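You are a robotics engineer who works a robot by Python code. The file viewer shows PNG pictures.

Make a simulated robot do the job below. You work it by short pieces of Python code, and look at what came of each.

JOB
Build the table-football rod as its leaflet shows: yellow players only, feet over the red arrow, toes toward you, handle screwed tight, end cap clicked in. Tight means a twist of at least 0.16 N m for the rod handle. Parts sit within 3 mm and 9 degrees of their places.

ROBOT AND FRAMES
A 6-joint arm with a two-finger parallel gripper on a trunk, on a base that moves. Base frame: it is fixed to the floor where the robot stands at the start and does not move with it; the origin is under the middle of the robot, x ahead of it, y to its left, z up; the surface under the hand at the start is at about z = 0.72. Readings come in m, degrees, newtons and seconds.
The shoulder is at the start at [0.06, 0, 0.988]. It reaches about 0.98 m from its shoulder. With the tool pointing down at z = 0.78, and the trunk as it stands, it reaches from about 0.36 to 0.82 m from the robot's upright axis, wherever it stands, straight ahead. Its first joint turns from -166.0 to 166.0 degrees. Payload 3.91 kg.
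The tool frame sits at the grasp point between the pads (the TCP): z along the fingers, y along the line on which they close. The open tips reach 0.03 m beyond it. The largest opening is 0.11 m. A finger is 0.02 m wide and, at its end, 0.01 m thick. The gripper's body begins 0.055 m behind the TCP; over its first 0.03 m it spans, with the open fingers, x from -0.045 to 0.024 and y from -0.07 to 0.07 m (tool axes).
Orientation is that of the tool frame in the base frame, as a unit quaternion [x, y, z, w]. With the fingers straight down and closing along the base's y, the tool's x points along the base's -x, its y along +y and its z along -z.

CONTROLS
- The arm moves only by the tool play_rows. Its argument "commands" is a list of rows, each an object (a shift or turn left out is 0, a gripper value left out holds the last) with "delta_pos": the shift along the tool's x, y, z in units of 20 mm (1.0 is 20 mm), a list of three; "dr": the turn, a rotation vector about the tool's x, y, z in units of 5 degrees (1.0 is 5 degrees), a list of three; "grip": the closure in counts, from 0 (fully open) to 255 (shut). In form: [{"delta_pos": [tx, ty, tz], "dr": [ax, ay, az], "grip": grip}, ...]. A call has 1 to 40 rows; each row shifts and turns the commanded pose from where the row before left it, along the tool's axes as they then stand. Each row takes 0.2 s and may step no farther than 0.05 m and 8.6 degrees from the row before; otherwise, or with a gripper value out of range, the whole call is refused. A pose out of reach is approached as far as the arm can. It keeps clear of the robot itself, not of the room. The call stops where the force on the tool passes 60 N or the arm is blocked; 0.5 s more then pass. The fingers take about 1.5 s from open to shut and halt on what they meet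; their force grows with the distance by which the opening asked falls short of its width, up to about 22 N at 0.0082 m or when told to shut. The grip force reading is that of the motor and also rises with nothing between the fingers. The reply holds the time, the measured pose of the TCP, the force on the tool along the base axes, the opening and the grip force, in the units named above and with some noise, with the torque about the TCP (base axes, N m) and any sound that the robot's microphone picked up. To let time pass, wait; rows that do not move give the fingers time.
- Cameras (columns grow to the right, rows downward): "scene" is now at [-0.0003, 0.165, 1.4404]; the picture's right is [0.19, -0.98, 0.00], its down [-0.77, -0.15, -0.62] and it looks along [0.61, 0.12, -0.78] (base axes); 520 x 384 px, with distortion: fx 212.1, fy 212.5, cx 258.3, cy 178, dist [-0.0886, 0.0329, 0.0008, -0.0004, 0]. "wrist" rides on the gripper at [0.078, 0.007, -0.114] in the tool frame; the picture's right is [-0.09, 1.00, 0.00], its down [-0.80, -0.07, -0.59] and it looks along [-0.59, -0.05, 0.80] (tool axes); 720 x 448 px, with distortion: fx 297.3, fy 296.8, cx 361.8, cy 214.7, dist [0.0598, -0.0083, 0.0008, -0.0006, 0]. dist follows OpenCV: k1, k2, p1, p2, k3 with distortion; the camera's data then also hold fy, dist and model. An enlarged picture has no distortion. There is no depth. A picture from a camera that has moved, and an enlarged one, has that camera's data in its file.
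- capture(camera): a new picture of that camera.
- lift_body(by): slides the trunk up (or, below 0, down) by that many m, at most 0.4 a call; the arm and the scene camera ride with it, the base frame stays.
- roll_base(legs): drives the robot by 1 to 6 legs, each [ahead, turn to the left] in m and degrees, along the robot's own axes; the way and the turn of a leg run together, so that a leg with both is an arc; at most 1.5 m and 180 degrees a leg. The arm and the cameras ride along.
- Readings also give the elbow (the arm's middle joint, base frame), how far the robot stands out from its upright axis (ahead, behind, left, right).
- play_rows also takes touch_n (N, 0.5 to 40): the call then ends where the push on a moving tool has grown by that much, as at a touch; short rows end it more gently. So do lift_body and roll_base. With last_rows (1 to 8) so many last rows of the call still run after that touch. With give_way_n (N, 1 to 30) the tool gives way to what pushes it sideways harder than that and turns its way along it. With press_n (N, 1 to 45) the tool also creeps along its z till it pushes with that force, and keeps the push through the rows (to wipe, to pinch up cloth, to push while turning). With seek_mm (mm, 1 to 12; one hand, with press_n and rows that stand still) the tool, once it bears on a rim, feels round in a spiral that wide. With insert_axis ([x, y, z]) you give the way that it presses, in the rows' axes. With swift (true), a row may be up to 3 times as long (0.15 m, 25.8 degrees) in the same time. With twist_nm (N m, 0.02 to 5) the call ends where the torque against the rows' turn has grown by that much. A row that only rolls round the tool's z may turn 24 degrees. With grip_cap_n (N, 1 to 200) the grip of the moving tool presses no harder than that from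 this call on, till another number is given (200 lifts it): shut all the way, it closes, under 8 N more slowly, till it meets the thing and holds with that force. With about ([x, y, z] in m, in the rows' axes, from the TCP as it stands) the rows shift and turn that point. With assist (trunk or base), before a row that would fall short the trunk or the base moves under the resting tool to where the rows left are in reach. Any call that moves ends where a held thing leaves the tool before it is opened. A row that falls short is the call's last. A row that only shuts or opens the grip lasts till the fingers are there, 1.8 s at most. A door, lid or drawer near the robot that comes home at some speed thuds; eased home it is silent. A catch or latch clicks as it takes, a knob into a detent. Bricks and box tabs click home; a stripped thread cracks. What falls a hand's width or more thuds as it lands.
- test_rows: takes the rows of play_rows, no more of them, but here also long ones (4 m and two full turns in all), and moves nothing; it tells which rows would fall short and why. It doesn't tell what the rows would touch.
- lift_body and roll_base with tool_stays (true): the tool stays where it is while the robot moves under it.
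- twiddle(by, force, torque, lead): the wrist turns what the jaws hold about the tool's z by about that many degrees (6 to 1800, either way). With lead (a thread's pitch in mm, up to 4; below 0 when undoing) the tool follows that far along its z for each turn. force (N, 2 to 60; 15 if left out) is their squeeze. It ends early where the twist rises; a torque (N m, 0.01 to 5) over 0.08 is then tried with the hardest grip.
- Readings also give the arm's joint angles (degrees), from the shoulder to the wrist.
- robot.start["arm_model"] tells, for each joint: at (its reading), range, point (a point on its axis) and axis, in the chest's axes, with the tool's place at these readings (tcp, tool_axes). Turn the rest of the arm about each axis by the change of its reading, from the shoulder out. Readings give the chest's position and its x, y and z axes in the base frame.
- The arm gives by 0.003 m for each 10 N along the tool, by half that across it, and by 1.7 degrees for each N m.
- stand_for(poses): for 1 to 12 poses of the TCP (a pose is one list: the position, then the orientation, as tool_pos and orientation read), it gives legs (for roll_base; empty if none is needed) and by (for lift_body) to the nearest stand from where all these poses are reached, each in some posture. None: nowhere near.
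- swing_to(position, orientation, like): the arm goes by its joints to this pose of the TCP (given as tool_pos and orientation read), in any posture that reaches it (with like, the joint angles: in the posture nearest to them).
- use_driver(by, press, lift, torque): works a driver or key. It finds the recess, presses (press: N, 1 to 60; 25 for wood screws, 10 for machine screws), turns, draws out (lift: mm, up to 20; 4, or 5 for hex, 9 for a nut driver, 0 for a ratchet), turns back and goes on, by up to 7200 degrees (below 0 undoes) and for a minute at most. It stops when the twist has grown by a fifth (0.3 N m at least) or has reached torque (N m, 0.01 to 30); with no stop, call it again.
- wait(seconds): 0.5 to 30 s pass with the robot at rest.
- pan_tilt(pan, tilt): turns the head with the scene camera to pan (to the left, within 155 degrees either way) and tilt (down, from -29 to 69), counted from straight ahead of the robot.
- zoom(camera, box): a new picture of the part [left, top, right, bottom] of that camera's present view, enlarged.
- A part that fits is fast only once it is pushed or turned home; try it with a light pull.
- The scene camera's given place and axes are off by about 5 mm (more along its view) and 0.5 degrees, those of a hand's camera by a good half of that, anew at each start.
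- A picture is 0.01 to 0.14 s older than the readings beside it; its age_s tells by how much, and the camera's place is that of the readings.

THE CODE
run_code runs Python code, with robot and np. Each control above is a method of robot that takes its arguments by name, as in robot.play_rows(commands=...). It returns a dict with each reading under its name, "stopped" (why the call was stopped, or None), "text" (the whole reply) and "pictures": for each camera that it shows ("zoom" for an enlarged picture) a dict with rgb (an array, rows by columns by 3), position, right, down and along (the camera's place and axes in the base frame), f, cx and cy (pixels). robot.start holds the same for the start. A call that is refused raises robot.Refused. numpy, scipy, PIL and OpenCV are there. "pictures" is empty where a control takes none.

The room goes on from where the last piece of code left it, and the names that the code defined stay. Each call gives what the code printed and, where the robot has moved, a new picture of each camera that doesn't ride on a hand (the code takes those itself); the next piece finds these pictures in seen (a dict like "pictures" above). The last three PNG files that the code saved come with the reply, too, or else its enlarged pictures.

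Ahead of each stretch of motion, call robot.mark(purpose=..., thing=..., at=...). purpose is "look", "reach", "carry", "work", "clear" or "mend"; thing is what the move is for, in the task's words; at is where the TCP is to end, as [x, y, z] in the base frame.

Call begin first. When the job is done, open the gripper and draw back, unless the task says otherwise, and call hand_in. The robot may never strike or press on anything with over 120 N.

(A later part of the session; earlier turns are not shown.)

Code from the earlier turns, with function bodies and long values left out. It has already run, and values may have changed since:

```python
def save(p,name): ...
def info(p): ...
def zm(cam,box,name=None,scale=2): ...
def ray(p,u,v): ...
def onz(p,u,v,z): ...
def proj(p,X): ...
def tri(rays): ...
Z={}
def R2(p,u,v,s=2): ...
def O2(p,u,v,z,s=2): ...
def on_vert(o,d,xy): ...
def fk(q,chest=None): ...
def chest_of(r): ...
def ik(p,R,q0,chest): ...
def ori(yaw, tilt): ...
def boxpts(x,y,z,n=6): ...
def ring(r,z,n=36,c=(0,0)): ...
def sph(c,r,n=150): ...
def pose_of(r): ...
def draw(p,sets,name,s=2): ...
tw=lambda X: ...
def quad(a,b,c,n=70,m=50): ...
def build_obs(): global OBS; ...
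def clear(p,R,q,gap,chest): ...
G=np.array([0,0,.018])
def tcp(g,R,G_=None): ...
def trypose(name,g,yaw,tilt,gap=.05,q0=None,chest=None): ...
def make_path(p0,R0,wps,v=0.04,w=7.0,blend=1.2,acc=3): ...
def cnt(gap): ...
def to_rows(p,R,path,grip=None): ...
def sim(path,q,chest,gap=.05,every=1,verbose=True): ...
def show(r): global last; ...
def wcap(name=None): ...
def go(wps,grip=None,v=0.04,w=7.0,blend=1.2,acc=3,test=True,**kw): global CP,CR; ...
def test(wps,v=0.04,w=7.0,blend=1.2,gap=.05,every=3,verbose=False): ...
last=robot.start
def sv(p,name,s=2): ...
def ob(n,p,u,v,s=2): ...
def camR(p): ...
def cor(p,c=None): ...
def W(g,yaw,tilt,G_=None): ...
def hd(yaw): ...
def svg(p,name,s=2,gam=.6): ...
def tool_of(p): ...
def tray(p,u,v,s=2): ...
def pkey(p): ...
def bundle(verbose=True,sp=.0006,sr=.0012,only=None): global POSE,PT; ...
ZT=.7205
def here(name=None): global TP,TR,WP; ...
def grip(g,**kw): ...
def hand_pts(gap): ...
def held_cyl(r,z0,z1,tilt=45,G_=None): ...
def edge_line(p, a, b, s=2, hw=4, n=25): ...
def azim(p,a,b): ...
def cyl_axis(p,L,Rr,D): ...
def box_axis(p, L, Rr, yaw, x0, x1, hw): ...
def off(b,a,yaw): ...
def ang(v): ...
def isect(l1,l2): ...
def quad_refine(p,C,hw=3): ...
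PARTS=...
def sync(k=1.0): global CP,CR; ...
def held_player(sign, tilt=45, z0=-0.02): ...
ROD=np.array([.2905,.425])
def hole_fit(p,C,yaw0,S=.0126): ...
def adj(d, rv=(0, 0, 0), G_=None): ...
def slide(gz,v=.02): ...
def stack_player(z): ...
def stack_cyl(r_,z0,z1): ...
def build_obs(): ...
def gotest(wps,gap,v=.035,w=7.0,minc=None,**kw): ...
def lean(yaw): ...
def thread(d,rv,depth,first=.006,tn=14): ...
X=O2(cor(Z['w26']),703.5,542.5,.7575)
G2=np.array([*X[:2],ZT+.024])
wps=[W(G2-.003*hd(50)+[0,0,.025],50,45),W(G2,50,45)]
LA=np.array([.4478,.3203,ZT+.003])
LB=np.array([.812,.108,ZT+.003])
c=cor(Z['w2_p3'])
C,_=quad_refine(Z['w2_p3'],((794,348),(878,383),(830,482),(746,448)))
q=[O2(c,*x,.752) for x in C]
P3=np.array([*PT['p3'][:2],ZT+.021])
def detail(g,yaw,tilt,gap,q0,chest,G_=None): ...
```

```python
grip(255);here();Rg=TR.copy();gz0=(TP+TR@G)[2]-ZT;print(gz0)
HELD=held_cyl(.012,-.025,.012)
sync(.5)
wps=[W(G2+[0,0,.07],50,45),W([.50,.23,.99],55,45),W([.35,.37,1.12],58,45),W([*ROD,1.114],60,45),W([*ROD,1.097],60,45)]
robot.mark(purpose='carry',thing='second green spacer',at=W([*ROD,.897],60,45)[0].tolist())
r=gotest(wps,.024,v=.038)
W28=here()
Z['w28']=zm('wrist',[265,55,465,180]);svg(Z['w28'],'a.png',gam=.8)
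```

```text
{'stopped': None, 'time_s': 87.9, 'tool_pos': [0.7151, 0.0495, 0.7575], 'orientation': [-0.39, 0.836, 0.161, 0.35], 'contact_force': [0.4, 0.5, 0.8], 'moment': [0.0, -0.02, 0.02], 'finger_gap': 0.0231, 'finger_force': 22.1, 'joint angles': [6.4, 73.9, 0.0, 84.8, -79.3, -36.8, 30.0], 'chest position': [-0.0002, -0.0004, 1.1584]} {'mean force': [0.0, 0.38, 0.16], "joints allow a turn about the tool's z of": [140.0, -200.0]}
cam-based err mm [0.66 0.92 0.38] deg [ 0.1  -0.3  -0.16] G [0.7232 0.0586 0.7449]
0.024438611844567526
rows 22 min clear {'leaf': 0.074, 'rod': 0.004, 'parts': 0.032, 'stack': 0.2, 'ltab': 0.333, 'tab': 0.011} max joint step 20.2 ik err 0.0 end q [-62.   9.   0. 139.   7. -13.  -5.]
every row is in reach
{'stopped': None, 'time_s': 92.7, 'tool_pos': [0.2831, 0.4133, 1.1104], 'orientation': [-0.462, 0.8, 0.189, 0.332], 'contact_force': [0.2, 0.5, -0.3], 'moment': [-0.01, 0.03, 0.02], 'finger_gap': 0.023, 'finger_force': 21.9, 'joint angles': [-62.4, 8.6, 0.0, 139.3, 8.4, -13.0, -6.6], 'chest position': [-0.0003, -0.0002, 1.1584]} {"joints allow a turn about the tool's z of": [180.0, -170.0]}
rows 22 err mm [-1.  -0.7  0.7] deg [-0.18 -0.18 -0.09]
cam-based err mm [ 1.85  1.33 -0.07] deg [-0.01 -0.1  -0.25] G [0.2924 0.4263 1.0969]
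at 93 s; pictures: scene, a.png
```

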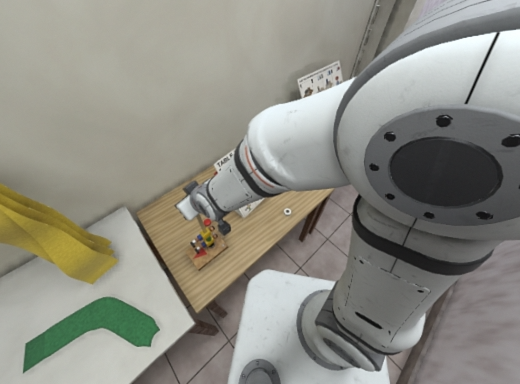

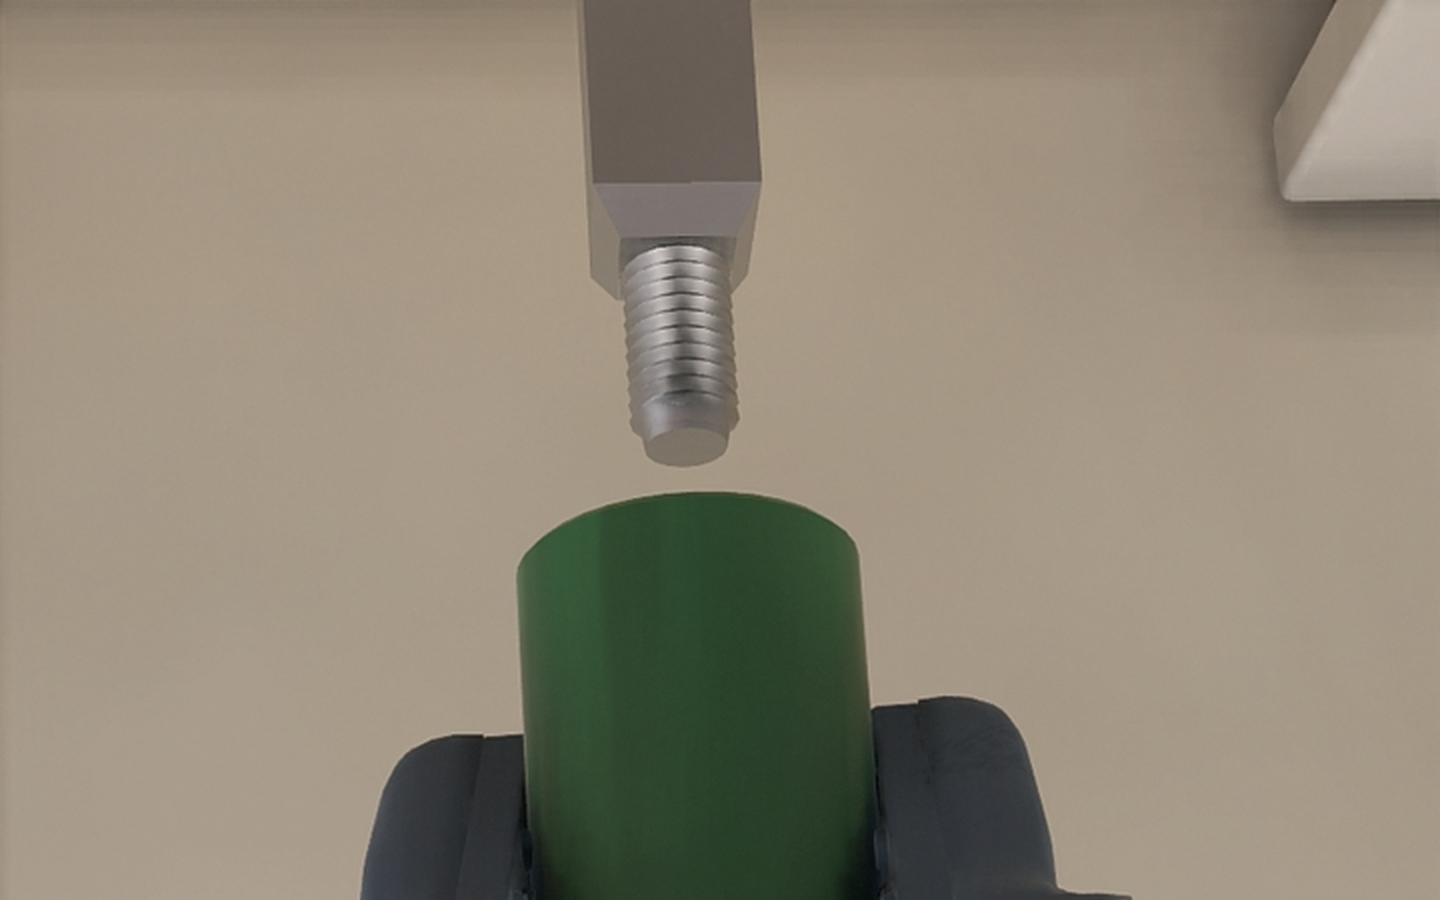

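```python
a=cyl_axis(Z['w28'],((517,585),(524,728)),((859,565),(870,700)),.024)
b=box_axis(Z['w28'],((576,10),(584,150)),((750,10),(762,175)),52.9,-.006,.006,.006)
s_=O2(cor(Z['w28']),686,447,1.0616);print(s_)
d=off(b,a,60);d1=off(s_[:2],a,60)
b19=box_axis(Z['w19'],((561,10),(570,150)),((737,10),(749,185)),52.9,-.006,.006,.006)
rv=lean(60)
```

```text
cyl [0.2906 0.4233] dist 0.1437 az 57.572 edge lean 0.02 0.15
box [0.292  0.4264] dist 0.1471 az 57.769 edge lean -0.67 -0.16
[0.2923 0.4268 1.0616]
offset fwd 3.41 left 0.36 mm
offset fwd 3.89 left 0.29 mm
box [0.2899 0.4261] dist 0.1471 az 57.999 edge lean -0.17 -0.1
part lean fwd,left deg 0.23 -0.07 tool yaw 59.75292382891814
at 93 s; pictures: none, as the robot has not moved
```

```python
d=.0036*hd(60)+.0003*hd(150)
r=thread(d,rv*.5,.048)
if not r['stopped']:
    r=slide(.8725+gz0+.001)
W29=here()
Z['w29']=zm('wrist',[135,15,545,270]);svg(Z['w29'],'a.png',gam=.8)
```

```text
{'stopped': None, 'time_s': 95.2, 'tool_pos': [0.2855, 0.417, 1.062], 'orientation': [-0.461, 0.8, 0.191, 0.333], 'contact_force': [2.0, -0.4, 1.4], 'moment': [-0.01, -0.06, -0.05], 'finger_gap': 0.023, 'finger_force': 21.6, 'joint angles': [-62.6, 16.2, 0.0, 140.4, 5.8, -21.8, -3.5], 'chest position': [-0.0002, -0.0004, 1.1584]} {"joints allow a turn about the tool's z of": [170.0, -170.0]}
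rows 10 err mm [-0.2 -0.2  0.3] deg [ 0.01 -0.06 -0.13]
cam-based err mm [-0.34  0.85 -0.42] deg [-0.07 -0.15 -0.28] G [0.2918 0.4291 1.0486]
every row is in reach
{'stopped': None, 'time_s': 97.6, 'tool_pos': [0.2842, 0.4174, 0.9091], 'orientation': [-0.462, 0.8, 0.19, 0.332], 'contact_force': [3.3, 0.5, 1.0], 'moment': [0.01, 0.02, 0.03], 'finger_gap': 0.023, 'finger_force': 22.2, 'joint angles': [-62.6, 43.0, 0.0, 138.4, 2.9, -46.4, -0.1], 'chest position': [0.0, -0.0001, 1.1584]} {"joints allow a turn about the tool's z of": [170.0, -170.0]}
rows 10 err mm [-1.9  0.3 -1.7] deg [-0.17 -0.04 -0.05]
cam-based err mm [-1.05  0.59 -2.28] deg [-0.06 -0.09 -0.24] G [0.2915 0.4287 0.8958]
at 98 s; pictures: scene, a.png
```

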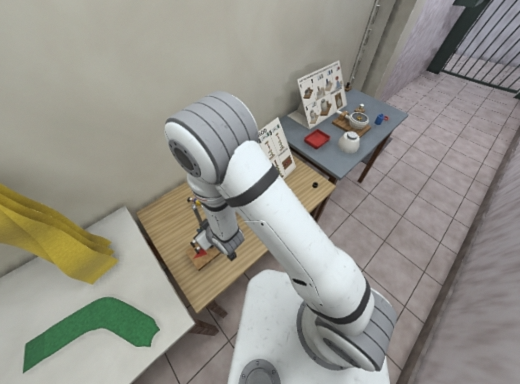

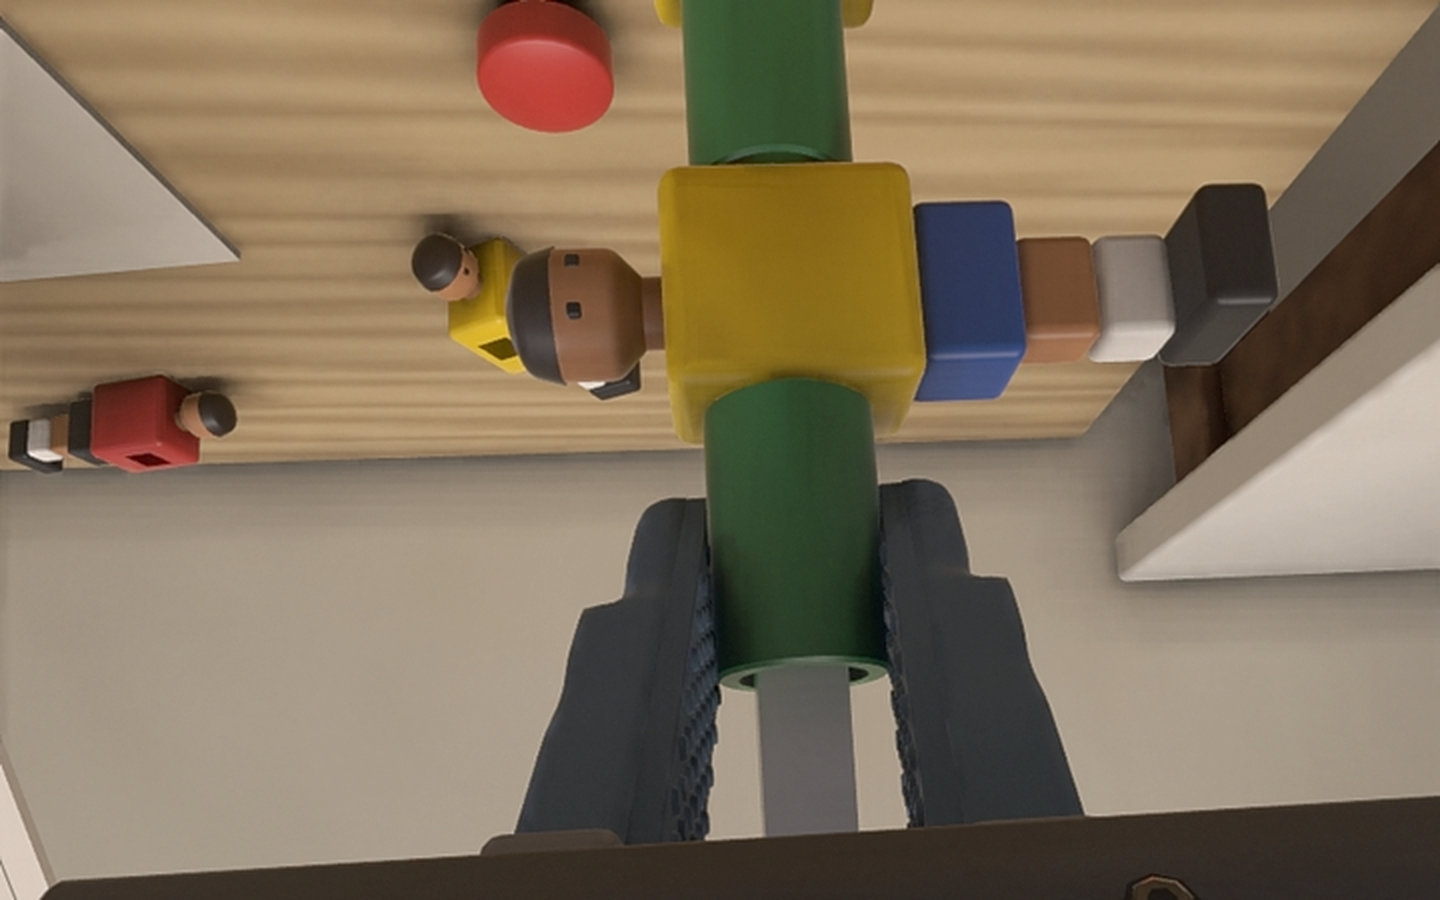

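```python
stack_cyl(.012,.872,.909);build_obs();HELD=np.zeros((0,3))
P3=np.array([*PT['p3'][:2],.752-.002])
wps=[W(np.r_[ROD,.93]-.034*hd(66),66,45),W([.345,.355,.96],58,44),W([.40,.40,.97],49.5,30),W([.435,.455,.93],50.5,12),W(P3+[0,0,.065],80.7,0)]
test(wps,gap=.05,verbose=True,every=1,v=.033)
```

```text
0 [0.283 0.41  0.918] [-62.  41.   0. 140.   0. -47.  -0.] 0.0 {'leaf': 0.166, 'rod': 0.016, 'parts': 0.171, 'stack': 0.013, 'ltab': 0.191, 'tab': 0.169}
1 [0.279 0.395 0.931] [-60.  39.   0. 143.  -3. -47.  -0.] 0.0 {'leaf': 0.173, 'rod': 0.014, 'parts': 0.189, 'stack': 0.012, 'ltab': 0.202, 'tab': 0.182}
2 [0.287 0.376 0.948] [-56.  35.   0. 145.  -7. -45.  -0.] 0.0 {'leaf': 0.17, 'rod': 0.01, 'parts': 0.208, 'stack': 0.022, 'ltab': 0.226, 'tab': 0.199}
3 [0.31  0.361 0.96 ] [-52.  33.   0. 146.  -9. -43.   0.] 0.0 {'leaf': 0.155, 'rod': 0.014, 'parts': 0.221, 'stack': 0.032, 'ltab': 0.256, 'tab': 0.211}
4 [0.335 0.353 0.971] [-49.  30.   0. 144. -10. -37.   2.] 0.0 {'leaf': 0.14, 'rod': 0.033, 'parts': 0.228, 'stack': 0.048, 'ltab': 0.283, 'tab': 0.221}
5 [0.359 0.363 0.978] [-49.  29.   0. 139.  -9. -26.   3.] 0.0 {'leaf': 0.12, 'rod': 0.025, 'parts': 0.224, 'stack': 0.059, 'ltab': 0.298, 'tab': 0.227}
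6 [0.382 0.383 0.982] [-49.  29.   0. 131.  -6. -13.   4.] 0.0 {'leaf': 0.097, 'rod': 0.029, 'parts': 0.219, 'stack': 0.071, 'ltab': 0.305, 'tab': 0.23}
7 [0.401 0.405 0.977] [-50.  32.   0. 122.  -3.  -1.   3.] 0.0 {'leaf': 0.073, 'rod': 0.029, 'parts': 0.209, 'stack': 0.083, 'ltab': 0.305, 'tab': 0.225}
8 [0.416 0.427 0.964] [-50.  36.   0. 113.  -0.  10.   0.] 0.0 {'leaf': 0.052, 'rod': 0.035, 'parts': 0.194, 'stack': 0.09, 'ltab': 0.297, 'tab': 0.212}
9 [0.43  0.449 0.948] [-50.  42.   0. 104.   0.  20.  -1.] 0.0 {'leaf': 0.041, 'rod': 0.054, 'parts': 0.178, 'stack': 0.098, 'ltab': 0.289, 'tab': 0.196}
10 [0.442 0.469 0.927] [-51.  47.   0.  96.   1.  27.  -6.] 0.0 {'leaf': 0.019, 'rod': 0.061, 'parts': 0.157, 'stack': 0.108, 'ltab': 0.279, 'tab': 0.175}
11 [0.452 0.488 0.904] [-51.  52.   0.  89.   1.  31. -12.] 0.0 {'leaf': 0.021, 'rod': 0.076, 'parts': 0.135, 'stack': 0.112, 'ltab': 0.267, 'tab': 0.152}
12 [0.463 0.508 0.88 ] [-51.  58.   0.  81.   1.  36. -18.] 0.0 {'leaf': 0.019, 'rod': 0.088, 'parts': 0.116, 'stack': 0.121, 'ltab': 0.258, 'tab': 0.128}
13 [0.473 0.527 0.857] [-52.  64.   0.  72.   1.  42. -23.] 0.0 {'leaf': 0.041, 'rod': 0.087, 'parts': 0.102, 'stack': 0.128, 'ltab': 0.243, 'tab': 0.105}
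14 [0.48  0.54  0.841] [-52.  68.   0.  65.   0.  46. -27.] 0.0 {'leaf': 0.039, 'rod': 0.082, 'parts': 0.097, 'stack': 0.134, 'ltab': 0.232, 'tab': 0.09}
15 [0.484 0.547 0.833] [-52.  71.   0.  61.  -0.  48. -28.] 0.0 {'leaf': 0.034, 'rod': 0.079, 'parts': 0.096, 'stack': 0.138, 'ltab': 0.227, 'tab': 0.082}
rows 16 min clear {'leaf': 0.019, 'rod': 0.01, 'parts': 0.096, 'stack': 0.012, 'ltab': 0.191, 'tab': 0.082} max joint step 13.2 ik err 0.0 end q [-52.  71.   0.  61.  -0.  48. -28.]
every row is in reach
at 98 s; pictures: scene
```

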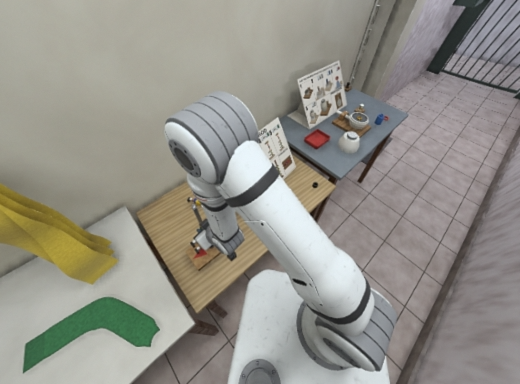

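```python
wps=[W(np.r_[ROD,.93]-.036*hd(70),72,45),W([.345,.358,.96],66,44),W([.40,.40,.97],49.5,30),W([.425,.465,.945],52,12),W([.46,.53,.87],70,3),W(P3+[0,0,.06],80.7,0)]
test(wps,gap=.05,v=.033)
robot.mark(purpose='clear',thing='second green spacer',at=wps[0][0].tolist())
grip(cnt(.05));here();sync(.8)
robot.mark(purpose='reach',thing='third yellow player',at=W(P3,80.7,0)[0].tolist())
r=gotest(wps,.05,v=.033,minc=.01)
W30=here('b.png')
Z['w30']=zm('wrist',[235,55,495,217]);svg(Z['w30'],'a.png',gam=.8)
```

```text
rows 18 min clear {'leaf': 0.032, 'rod': 0.014, 'parts': 0.092, 'stack': 0.012, 'ltab': 0.191, 'tab': 0.078} max joint step 11.1 ik err 0.0 end q [-52.  71.   0.  61.  -0.  48. -28.]
every row is in reach
{'stopped': None, 'time_s': 98.3, 'tool_pos': [0.2848, 0.4178, 0.9096], 'orientation': [-0.462, 0.8, 0.19, 0.332], 'contact_force': [-0.6, 0.3, -0.4], 'moment': [-0.02, 0.02, 0.0], 'finger_gap': 0.0499, 'finger_force': 0.2, 'joint angles': [-62.6, 42.9, 0.0, 138.5, 2.9, -46.4, -0.1], 'chest position': [-0.0003, -0.0003, 1.1584]} {'mean force': [0.91, 0.54, 0.4], "joints allow a turn about the tool's z of": [170.0, -170.0]}
cam-based err mm [-0.95  0.16 -1.22] deg [-0.07  0.   -0.26] G [0.2915 0.4283 0.8969]
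rows 18 min clear {'leaf': 0.032, 'rod': 0.015, 'parts': 0.092, 'stack': 0.012, 'ltab': 0.19, 'tab': 0.078} max joint step 11.2 ik err 0.0 end q [-52.  71.   0.  60.  -0.  48. -28.]
every row is in reach
{'stopped': None, 'time_s': 102.6, 'tool_pos': [0.4823, 0.5453, 0.8294], 'orientation': [-0.648, 0.761, -0.001, -0.001], 'contact_force': [-0.7, 0.6, -0.6], 'moment': [-0.01, 0.0, 0.03], 'finger_gap': 0.0499, 'finger_force': 0.0, 'joint angles': [-52.3, 70.7, 0.0, 61.2, -0.1, 48.2, -28.6], 'chest position': [-0.0004, -0.0004, 1.1584]} {"joints allow a turn about the tool's z of": [200.0, -140.0]}
rows 18 err mm [-1.2 -1.4  1.4] deg [-0.16  0.01  0.13]
cam-based err mm [ 0.06 -1.5   2.04] deg [-0.12  0.01  0.18] G [0.4836 0.5452 0.812 ]
at 103 s; pictures: scene, b.png, a.png
```

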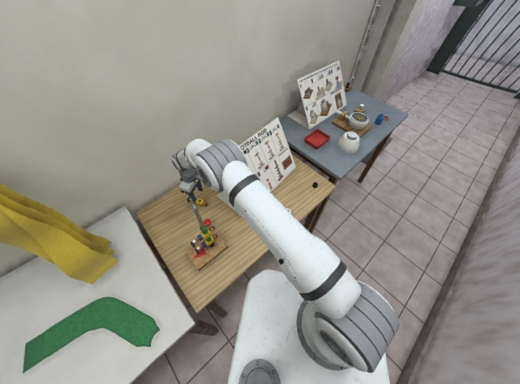

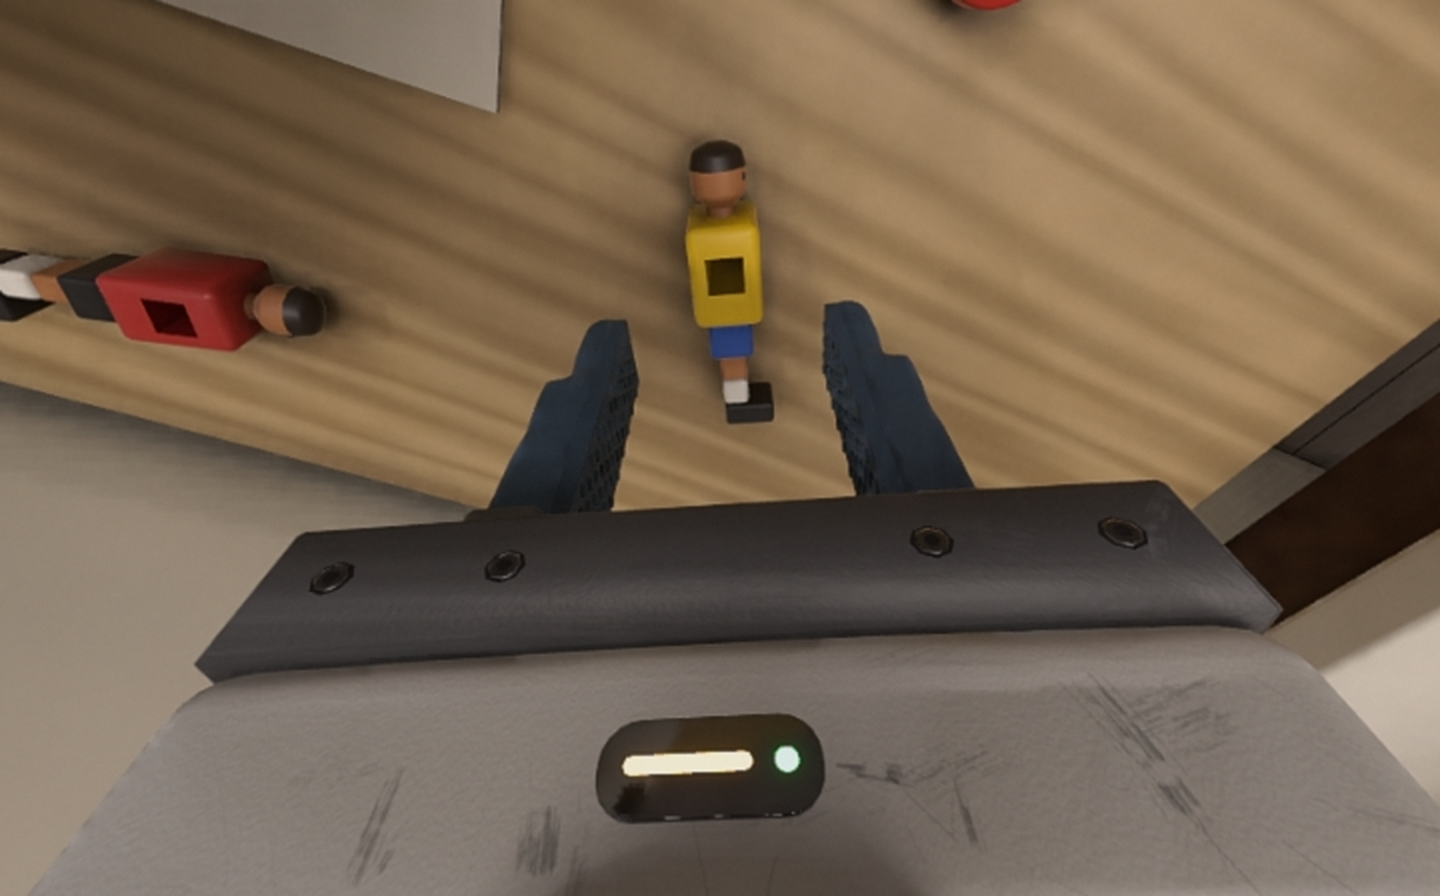

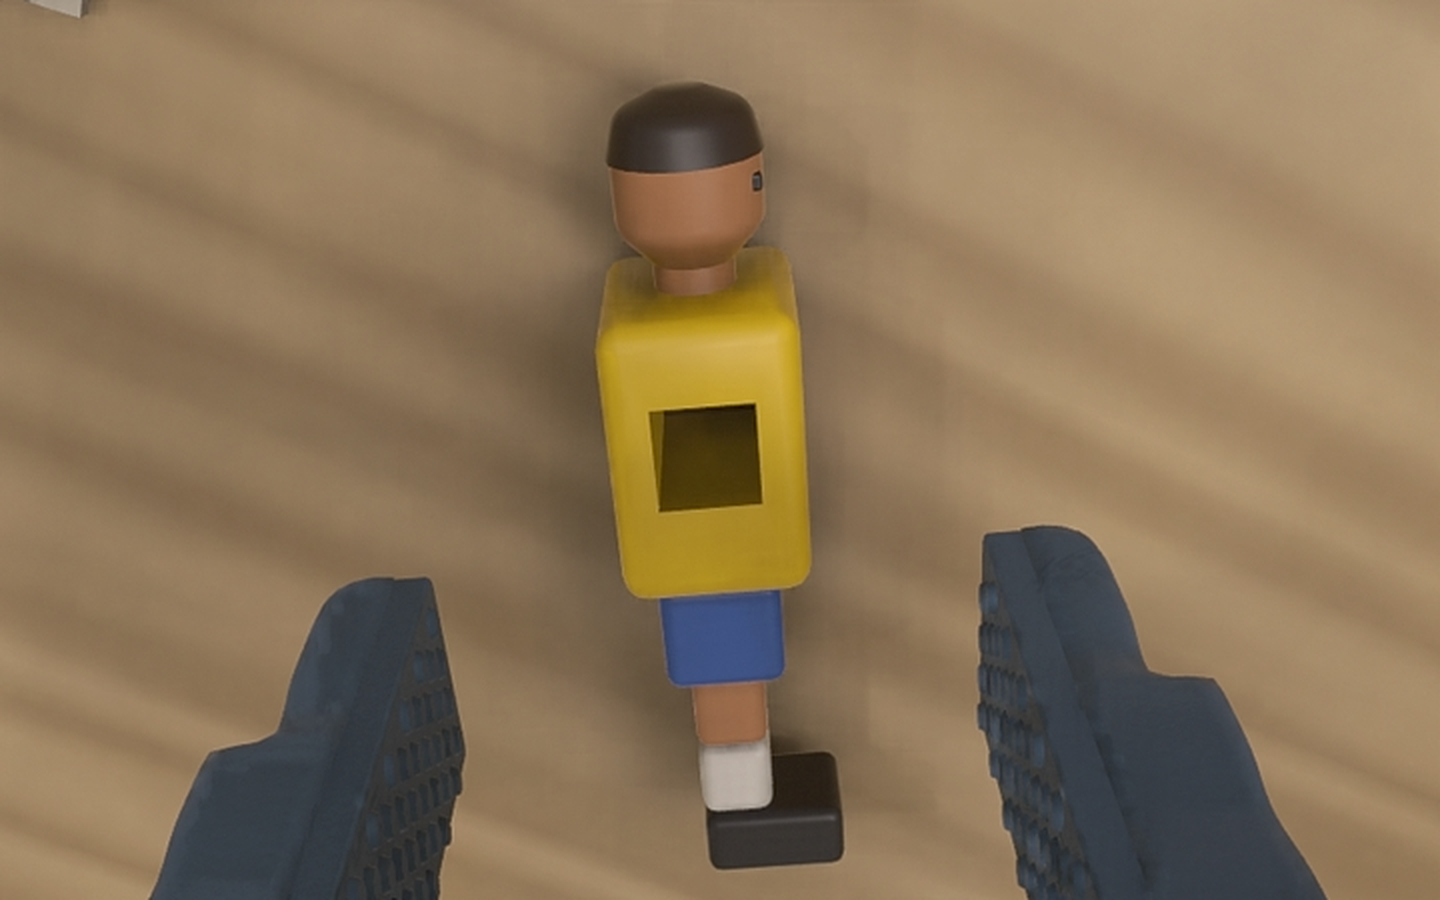

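```python
C0=((648,411),(756,403),(763,503),(660,512))
C,cc=quad_refine(Z['w30'],C0);ob('p3',Z['w30'],*cc);ob('lbl',Z['w30'],82,17)
bundle(only=['p3'])
h=hole_fit(Z['w30'],C0,80,.0127);X=O2(cor(Z['w30']),*cc,.752);print(X)
P3=np.array([*(X[:2]+PT['p3'][:2])/2,.7505]);sync(.7)
wps=[W(P3,80.7,0)];test(wps)
r=go(wps,v=.02)
W31=here()
Z['w31']=zm('wrist',[265,110,465,235]);svg(Z['w31'],'a.png',gam=.8)
```

```text
wrist [-0.0016  0.0001  0.0016 -0.0027  0.0016 -0.0024] +- [0.0003 0.0005 0.0004 0.0009 0.0012 0.0009]
scene [-0.0014  0.0004 -0.0006  0.0063  0.0021  0.0038]
rms mm 0.40413020796497995 cost 94.93518550233672 dof 172
p3 [0.4837 0.5466 0.752 ] +- [0.4 0.5 0.7] ['s0.5', 's0.4', 'w0.0', 'w0.1', 'w0.1']
hole [ 0.4842  0.5459  0.7516 81.0446] res px 0.2
[0.4842 0.5458 0.752 ]
rows 4 min clear {'leaf': 0.033, 'rod': 0.047, 'parts': 0.07, 'stack': 0.115, 'ltab': 0.212, 'tab': 0.018} max joint step 2.5 ik err 0.0 end q [-52.  78.   0.  56.  -0.  46. -29.]
every row is in reach
{'stopped': None, 'time_s': 104.3, 'tool_pos': [0.4842, 0.5479, 0.7678], 'orientation': [-0.648, 0.761, -0.001, -0.001], 'contact_force': [-0.1, -0.7, -1.0], 'moment': [0.02, -0.02, -0.03], 'finger_gap': 0.0499, 'finger_force': 0.0, 'joint angles': [-52.3, 78.5, 0.0, 55.2, -0.1, 46.6, -28.5], 'chest position': [-0.0003, -0.0003, 1.1584]} {"joints allow a turn about the tool's z of": [200.0, -140.0]}
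rows 6 err mm [ 0.2  1.7 -0.7] deg [-0.16  0.01  0.13]
cam-based err mm [ 0.17  2.07 -0.73] deg [-0.11 -0.02  0.14] G [0.4841 0.5482 0.7498]
at 104 s; pictures: scene, a.png
```

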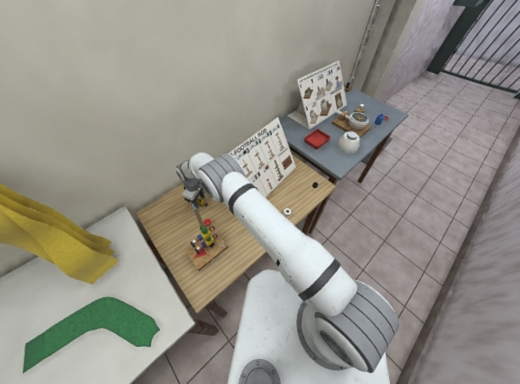

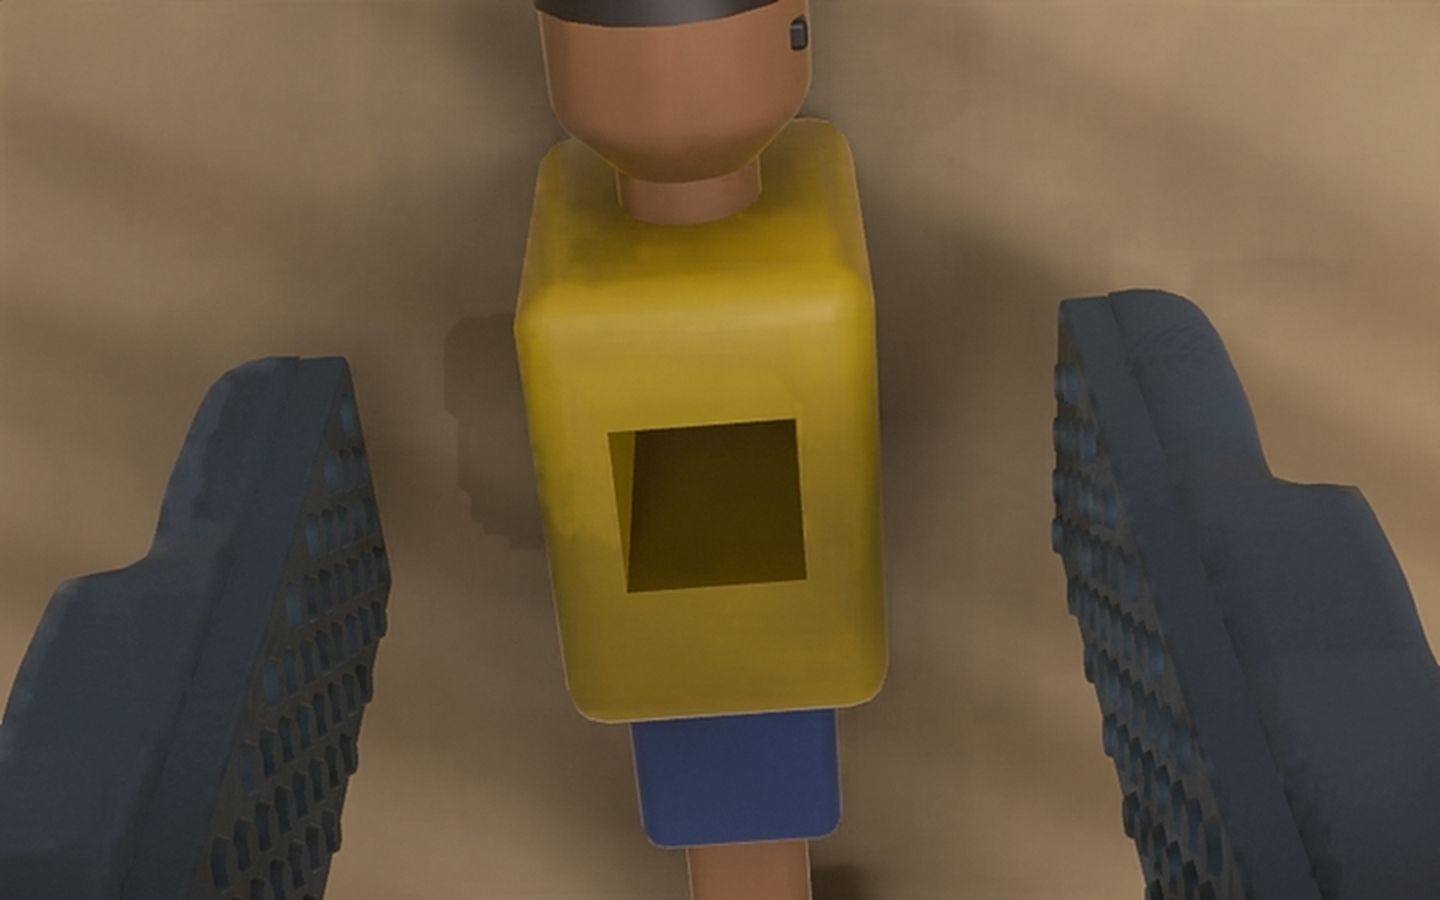

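```python
grip(255);here();Rg=TR.copy();gz0=(TP+TR@G)[2]-ZT;print(gz0)
HELD=held_player(1,tilt=0,z0=-.03)
sync(.5)
wps=[W(P3+[0,0,.08],80.7,0),W([.43,.52,1.02],105,0),W([.35,.47,1.125],130,0),W([*ROD,1.12]+.002*hd(142.9),142.9,0),W([*ROD,1.101]+.002*hd(142.9),142.9,0)]
robot.mark(purpose='carry',thing='third yellow player',at=W([*ROD,.993],142.9,0)[0].tolist())
r=gotest(wps,.024)
W32=here()
Z['w32']=zm('wrist',[235,60,495,222]);svg(Z['w32'],'a.png',gam=.8)
Z['s32']=zm('scene',[150,160,236,224],'c.png')
```

```text
{'stopped': None, 'time_s': 105.2, 'tool_pos': [0.4842, 0.5493, 0.7704], 'orientation': [-0.648, 0.761, -0.001, -0.001], 'contact_force': [0.9, -0.2, 0.1], 'moment': [0.02, -0.02, 0.01], 'finger_gap': 0.0235, 'finger_force': 21.3, 'joint angles': [-52.3, 78.4, 0.0, 55.1, -0.1, 46.6, -28.5], 'chest position': [-0.0002, -0.0003, 1.1584]} {'mean force': [0.01, -0.34, 0.41], "joints allow a turn about the tool's z of": [200.0, -140.0]}
cam-based err mm [ 0.93  2.53 -0.44] deg [-0.12 -0.06  0.08] G [0.4849 0.5487 0.7501]
0.02956386061944072
rows 17 min clear {'leaf': 0.033, 'rod': 0.001, 'parts': 0.065, 'stack': 0.118, 'ltab': 0.213, 'tab': 0.012} max joint step 5.9 ik err 0.0 end q [-62.  20.   0. 109.  -0.  52. -81.]
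every row is in reach
{'stopped': None, 'time_s': 109.0, 'tool_pos': [0.289, 0.4239, 1.1204], 'orientation': [0.948, -0.318, -0.001, -0.001], 'contact_force': [0.8, 0.1, 0.8], 'moment': [-0.02, 0.0, 0.0], 'finger_gap': 0.0235, 'finger_force': 21.7, 'joint angles': [-61.7, 19.3, 0.0, 108.8, 0.1, 51.9, -81.2], 'chest position': [-0.0005, -0.0003, 1.1584]} {"joints allow a turn about the tool's z of": [250.0, -90.0]}
rows 17 err mm [ 0.1 -2.3  1.4] deg [0.15 0.07 0.01]
cam-based err mm [0.01 0.74 1.19] deg [ 0.13  0.06 -0.07] G [0.2889 0.427  1.1022]
at 109 s; pictures: scene, a.png, c.png
```

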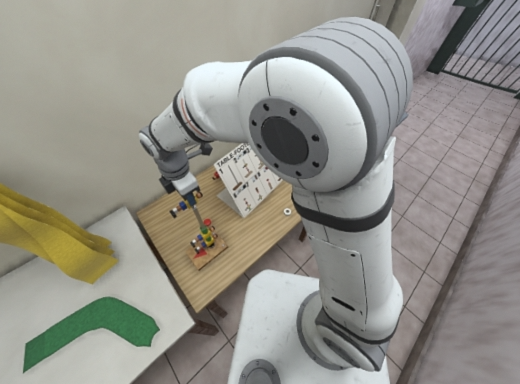

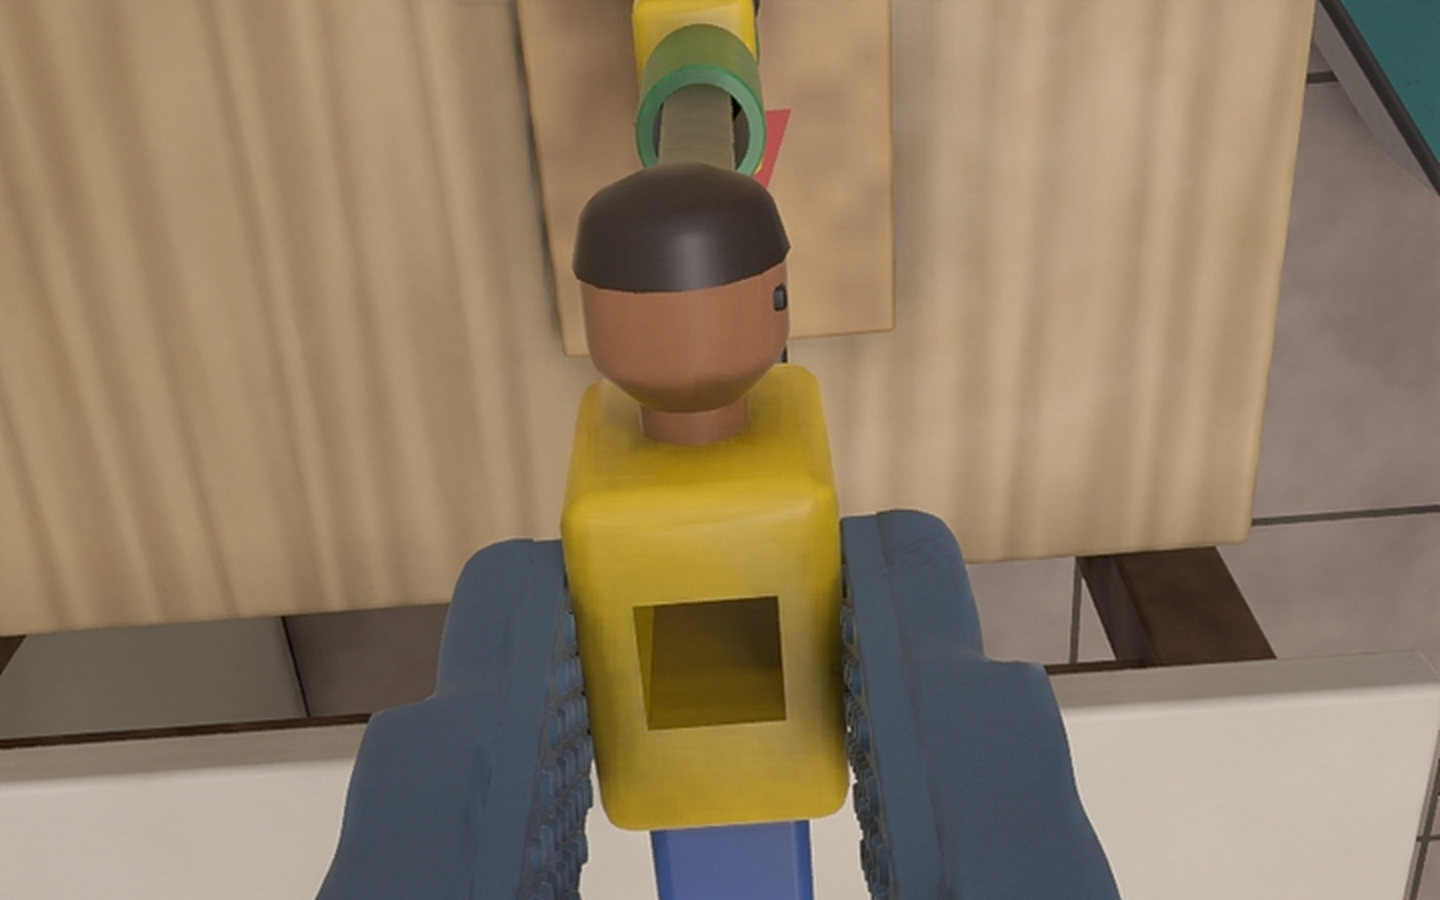

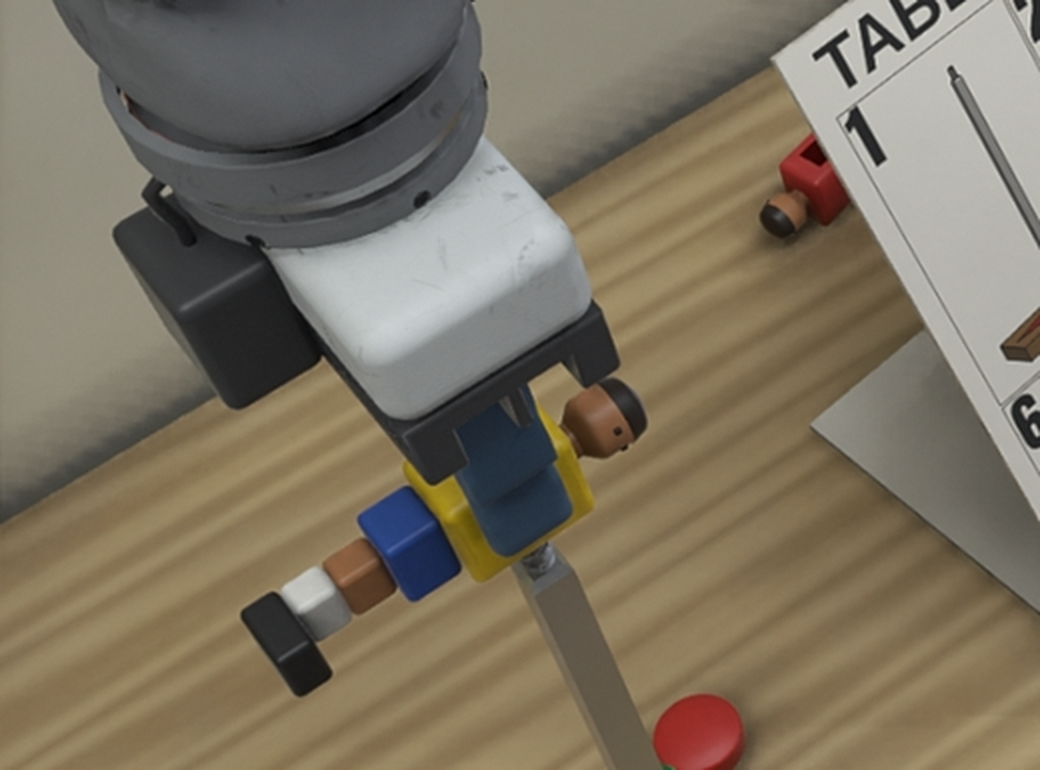

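```python
C0=((632,606),(779,595),(786,719),(649,730));C,cc=quad_refine(Z['w32'],C0)
h=hole_fit(Z['w32'],C0,143,.0127);c=cor(Z['w32']);X=O2(c,*cc,(TP+TR@G)[2]+.0015);print(X)
sp=O2(c,702,127,.909);print('spacer',sp)
b=box_axis(Z['w32'],((663,108),(658,160)),((733,105),(735,160)),52.9,-.006,.006,.006)
an=O2(c,791,109,PT['a_near'][2]);print('arrow corner shift',an-PT['a_near'])
d=off(sp[:2],X[:2],142.9);off(b,X[:2],142.9);off(ROD+[.0001,.0005],X[:2],142.9);off(ROD+[.0001,.0005]+(an-PT['a_near'])[:2],X[:2],142.9)
o=c['position'][:2];v=b-o;bb=o+v/np.linalg.norm(v)*np.linalg.norm(sp[:2]-o);d=off(bb,X[:2],142.9)
rv=lean(142.9)
cs=cor(Z['s32']);n_=hd(52.9);f_=hd(142.9)
def onplane(o,d,p,n): return o+d*((p-o)@n)/(d@n)
R3=np.r_[ROD,0]
for nm,uv,nn in (('torso feet edge',(462,545),-.0115),('torso head edge',(584,478),-.0115),('rod feet edge',(534,598),-.006),('rod head edge',(576,572),-.006)):
    Y=onplane(*R2(cs,*uv),R3+nn*n_,n_);print(nm,(Y-R3)@f_,Y[2])
c=cor(Z['w31']);print([(O2(c,*uv,.751)-O2(c,709,508,.752))@hd(80.7) for uv in ((690,280),(730,716))])
```

```text
hole [  0.2909   0.4254   1.104  143.009 ] res px 0.15
[0.2908 0.4254 1.1037]
spacer [0.2915 0.426  0.909 ]
box [0.292  0.4262] dist 0.0745 az 137.494 edge lean -0.03 -0.13
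arrow corner shift [0.0001 0.0014 0.    ]
offset fwd -0.27 left -0.84 mm
offset fwd -0.50 left -1.34 mm
offset fwd 0.17 left 0.07 mm
offset fwd 0.93 left -1.10 mm
offset fwd -0.31 left -1.35 mm
part lean fwd,left deg -0.24 -0.02 tool yaw -217.17309302852271
torso feet edge 0.01706912038662485 1.0900580448236434
torso head edge -0.01599594607449752 1.0854768518261828
rod feet edge 0.00620588152124814 1.04499265178683
rod head edge -0.006161173524858004 1.04410321876982
[np.float64(-0.016384096801854858), np.float64(0.018354659867103957)]
at 109 s; pictures: none, as the robot has not moved
```

```python
d=-.0011*hd(232.9)
r=thread(d,rv*.7,.062)
if not r['stopped']:
    r=slide(.9945,v=.012)
W33=here()
Z['w33']=zm('wrist',[185,25,545,250]);svg(Z['w33'],'a.png',gam=.8)
zm('scene',[155,185,255,265],'c.png');
```

```text
{'stopped': None, 'time_s': 112.0, 'tool_pos': [0.2888, 0.4271, 1.0569], 'orientation': [0.948, -0.318, -0.002, -0.001], 'contact_force': [-1.8, 3.2, -0.4], 'moment': [0.03, 0.06, -0.02], 'finger_gap': 0.0235, 'finger_force': 22.3, 'joint angles': [-61.6, 24.9, 0.0, 111.9, 0.3, 43.2, -81.5], 'chest position': [-0.0006, 0.0001, 1.1583]} {"joints allow a turn about the tool's z of": [250.0, -90.0]}
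rows 13 err mm [-0.7 -0.  -0.1] deg [0.27 0.32 0.01]
cam-based err mm [ 0.1  -0.65 -1.07] deg [ 0.25  0.32 -0.13] G [0.2896 0.4265 1.0379]
every row is in reach
{'stopped': None, 'time_s': 113.7, 'tool_pos': [0.2879, 0.4266, 1.0118], 'orientation': [0.948, -0.319, -0.002, -0.001], 'contact_force': [-2.7, 0.8, 0.4], 'moment': [-0.02, 0.08, 0.0], 'finger_gap': 0.0235, 'finger_force': 21.7, 'joint angles': [-61.7, 29.5, 0.0, 113.2, 0.3, 37.4, -81.4], 'chest position': [-0.0006, -0.0004, 1.1584]} {"joints allow a turn about the tool's z of": [250.0, -90.0]}
rows 6 err mm [-1.3 -1.2 -1.4] deg [ 0.27  0.32 -0.1 ]
cam-based err mm [ 0.12  0.83 -1.66] deg [ 0.29  0.32 -0.07] G [0.2892 0.4286 0.9936]
at 114 s; pictures: scene, a.png, c.png
```

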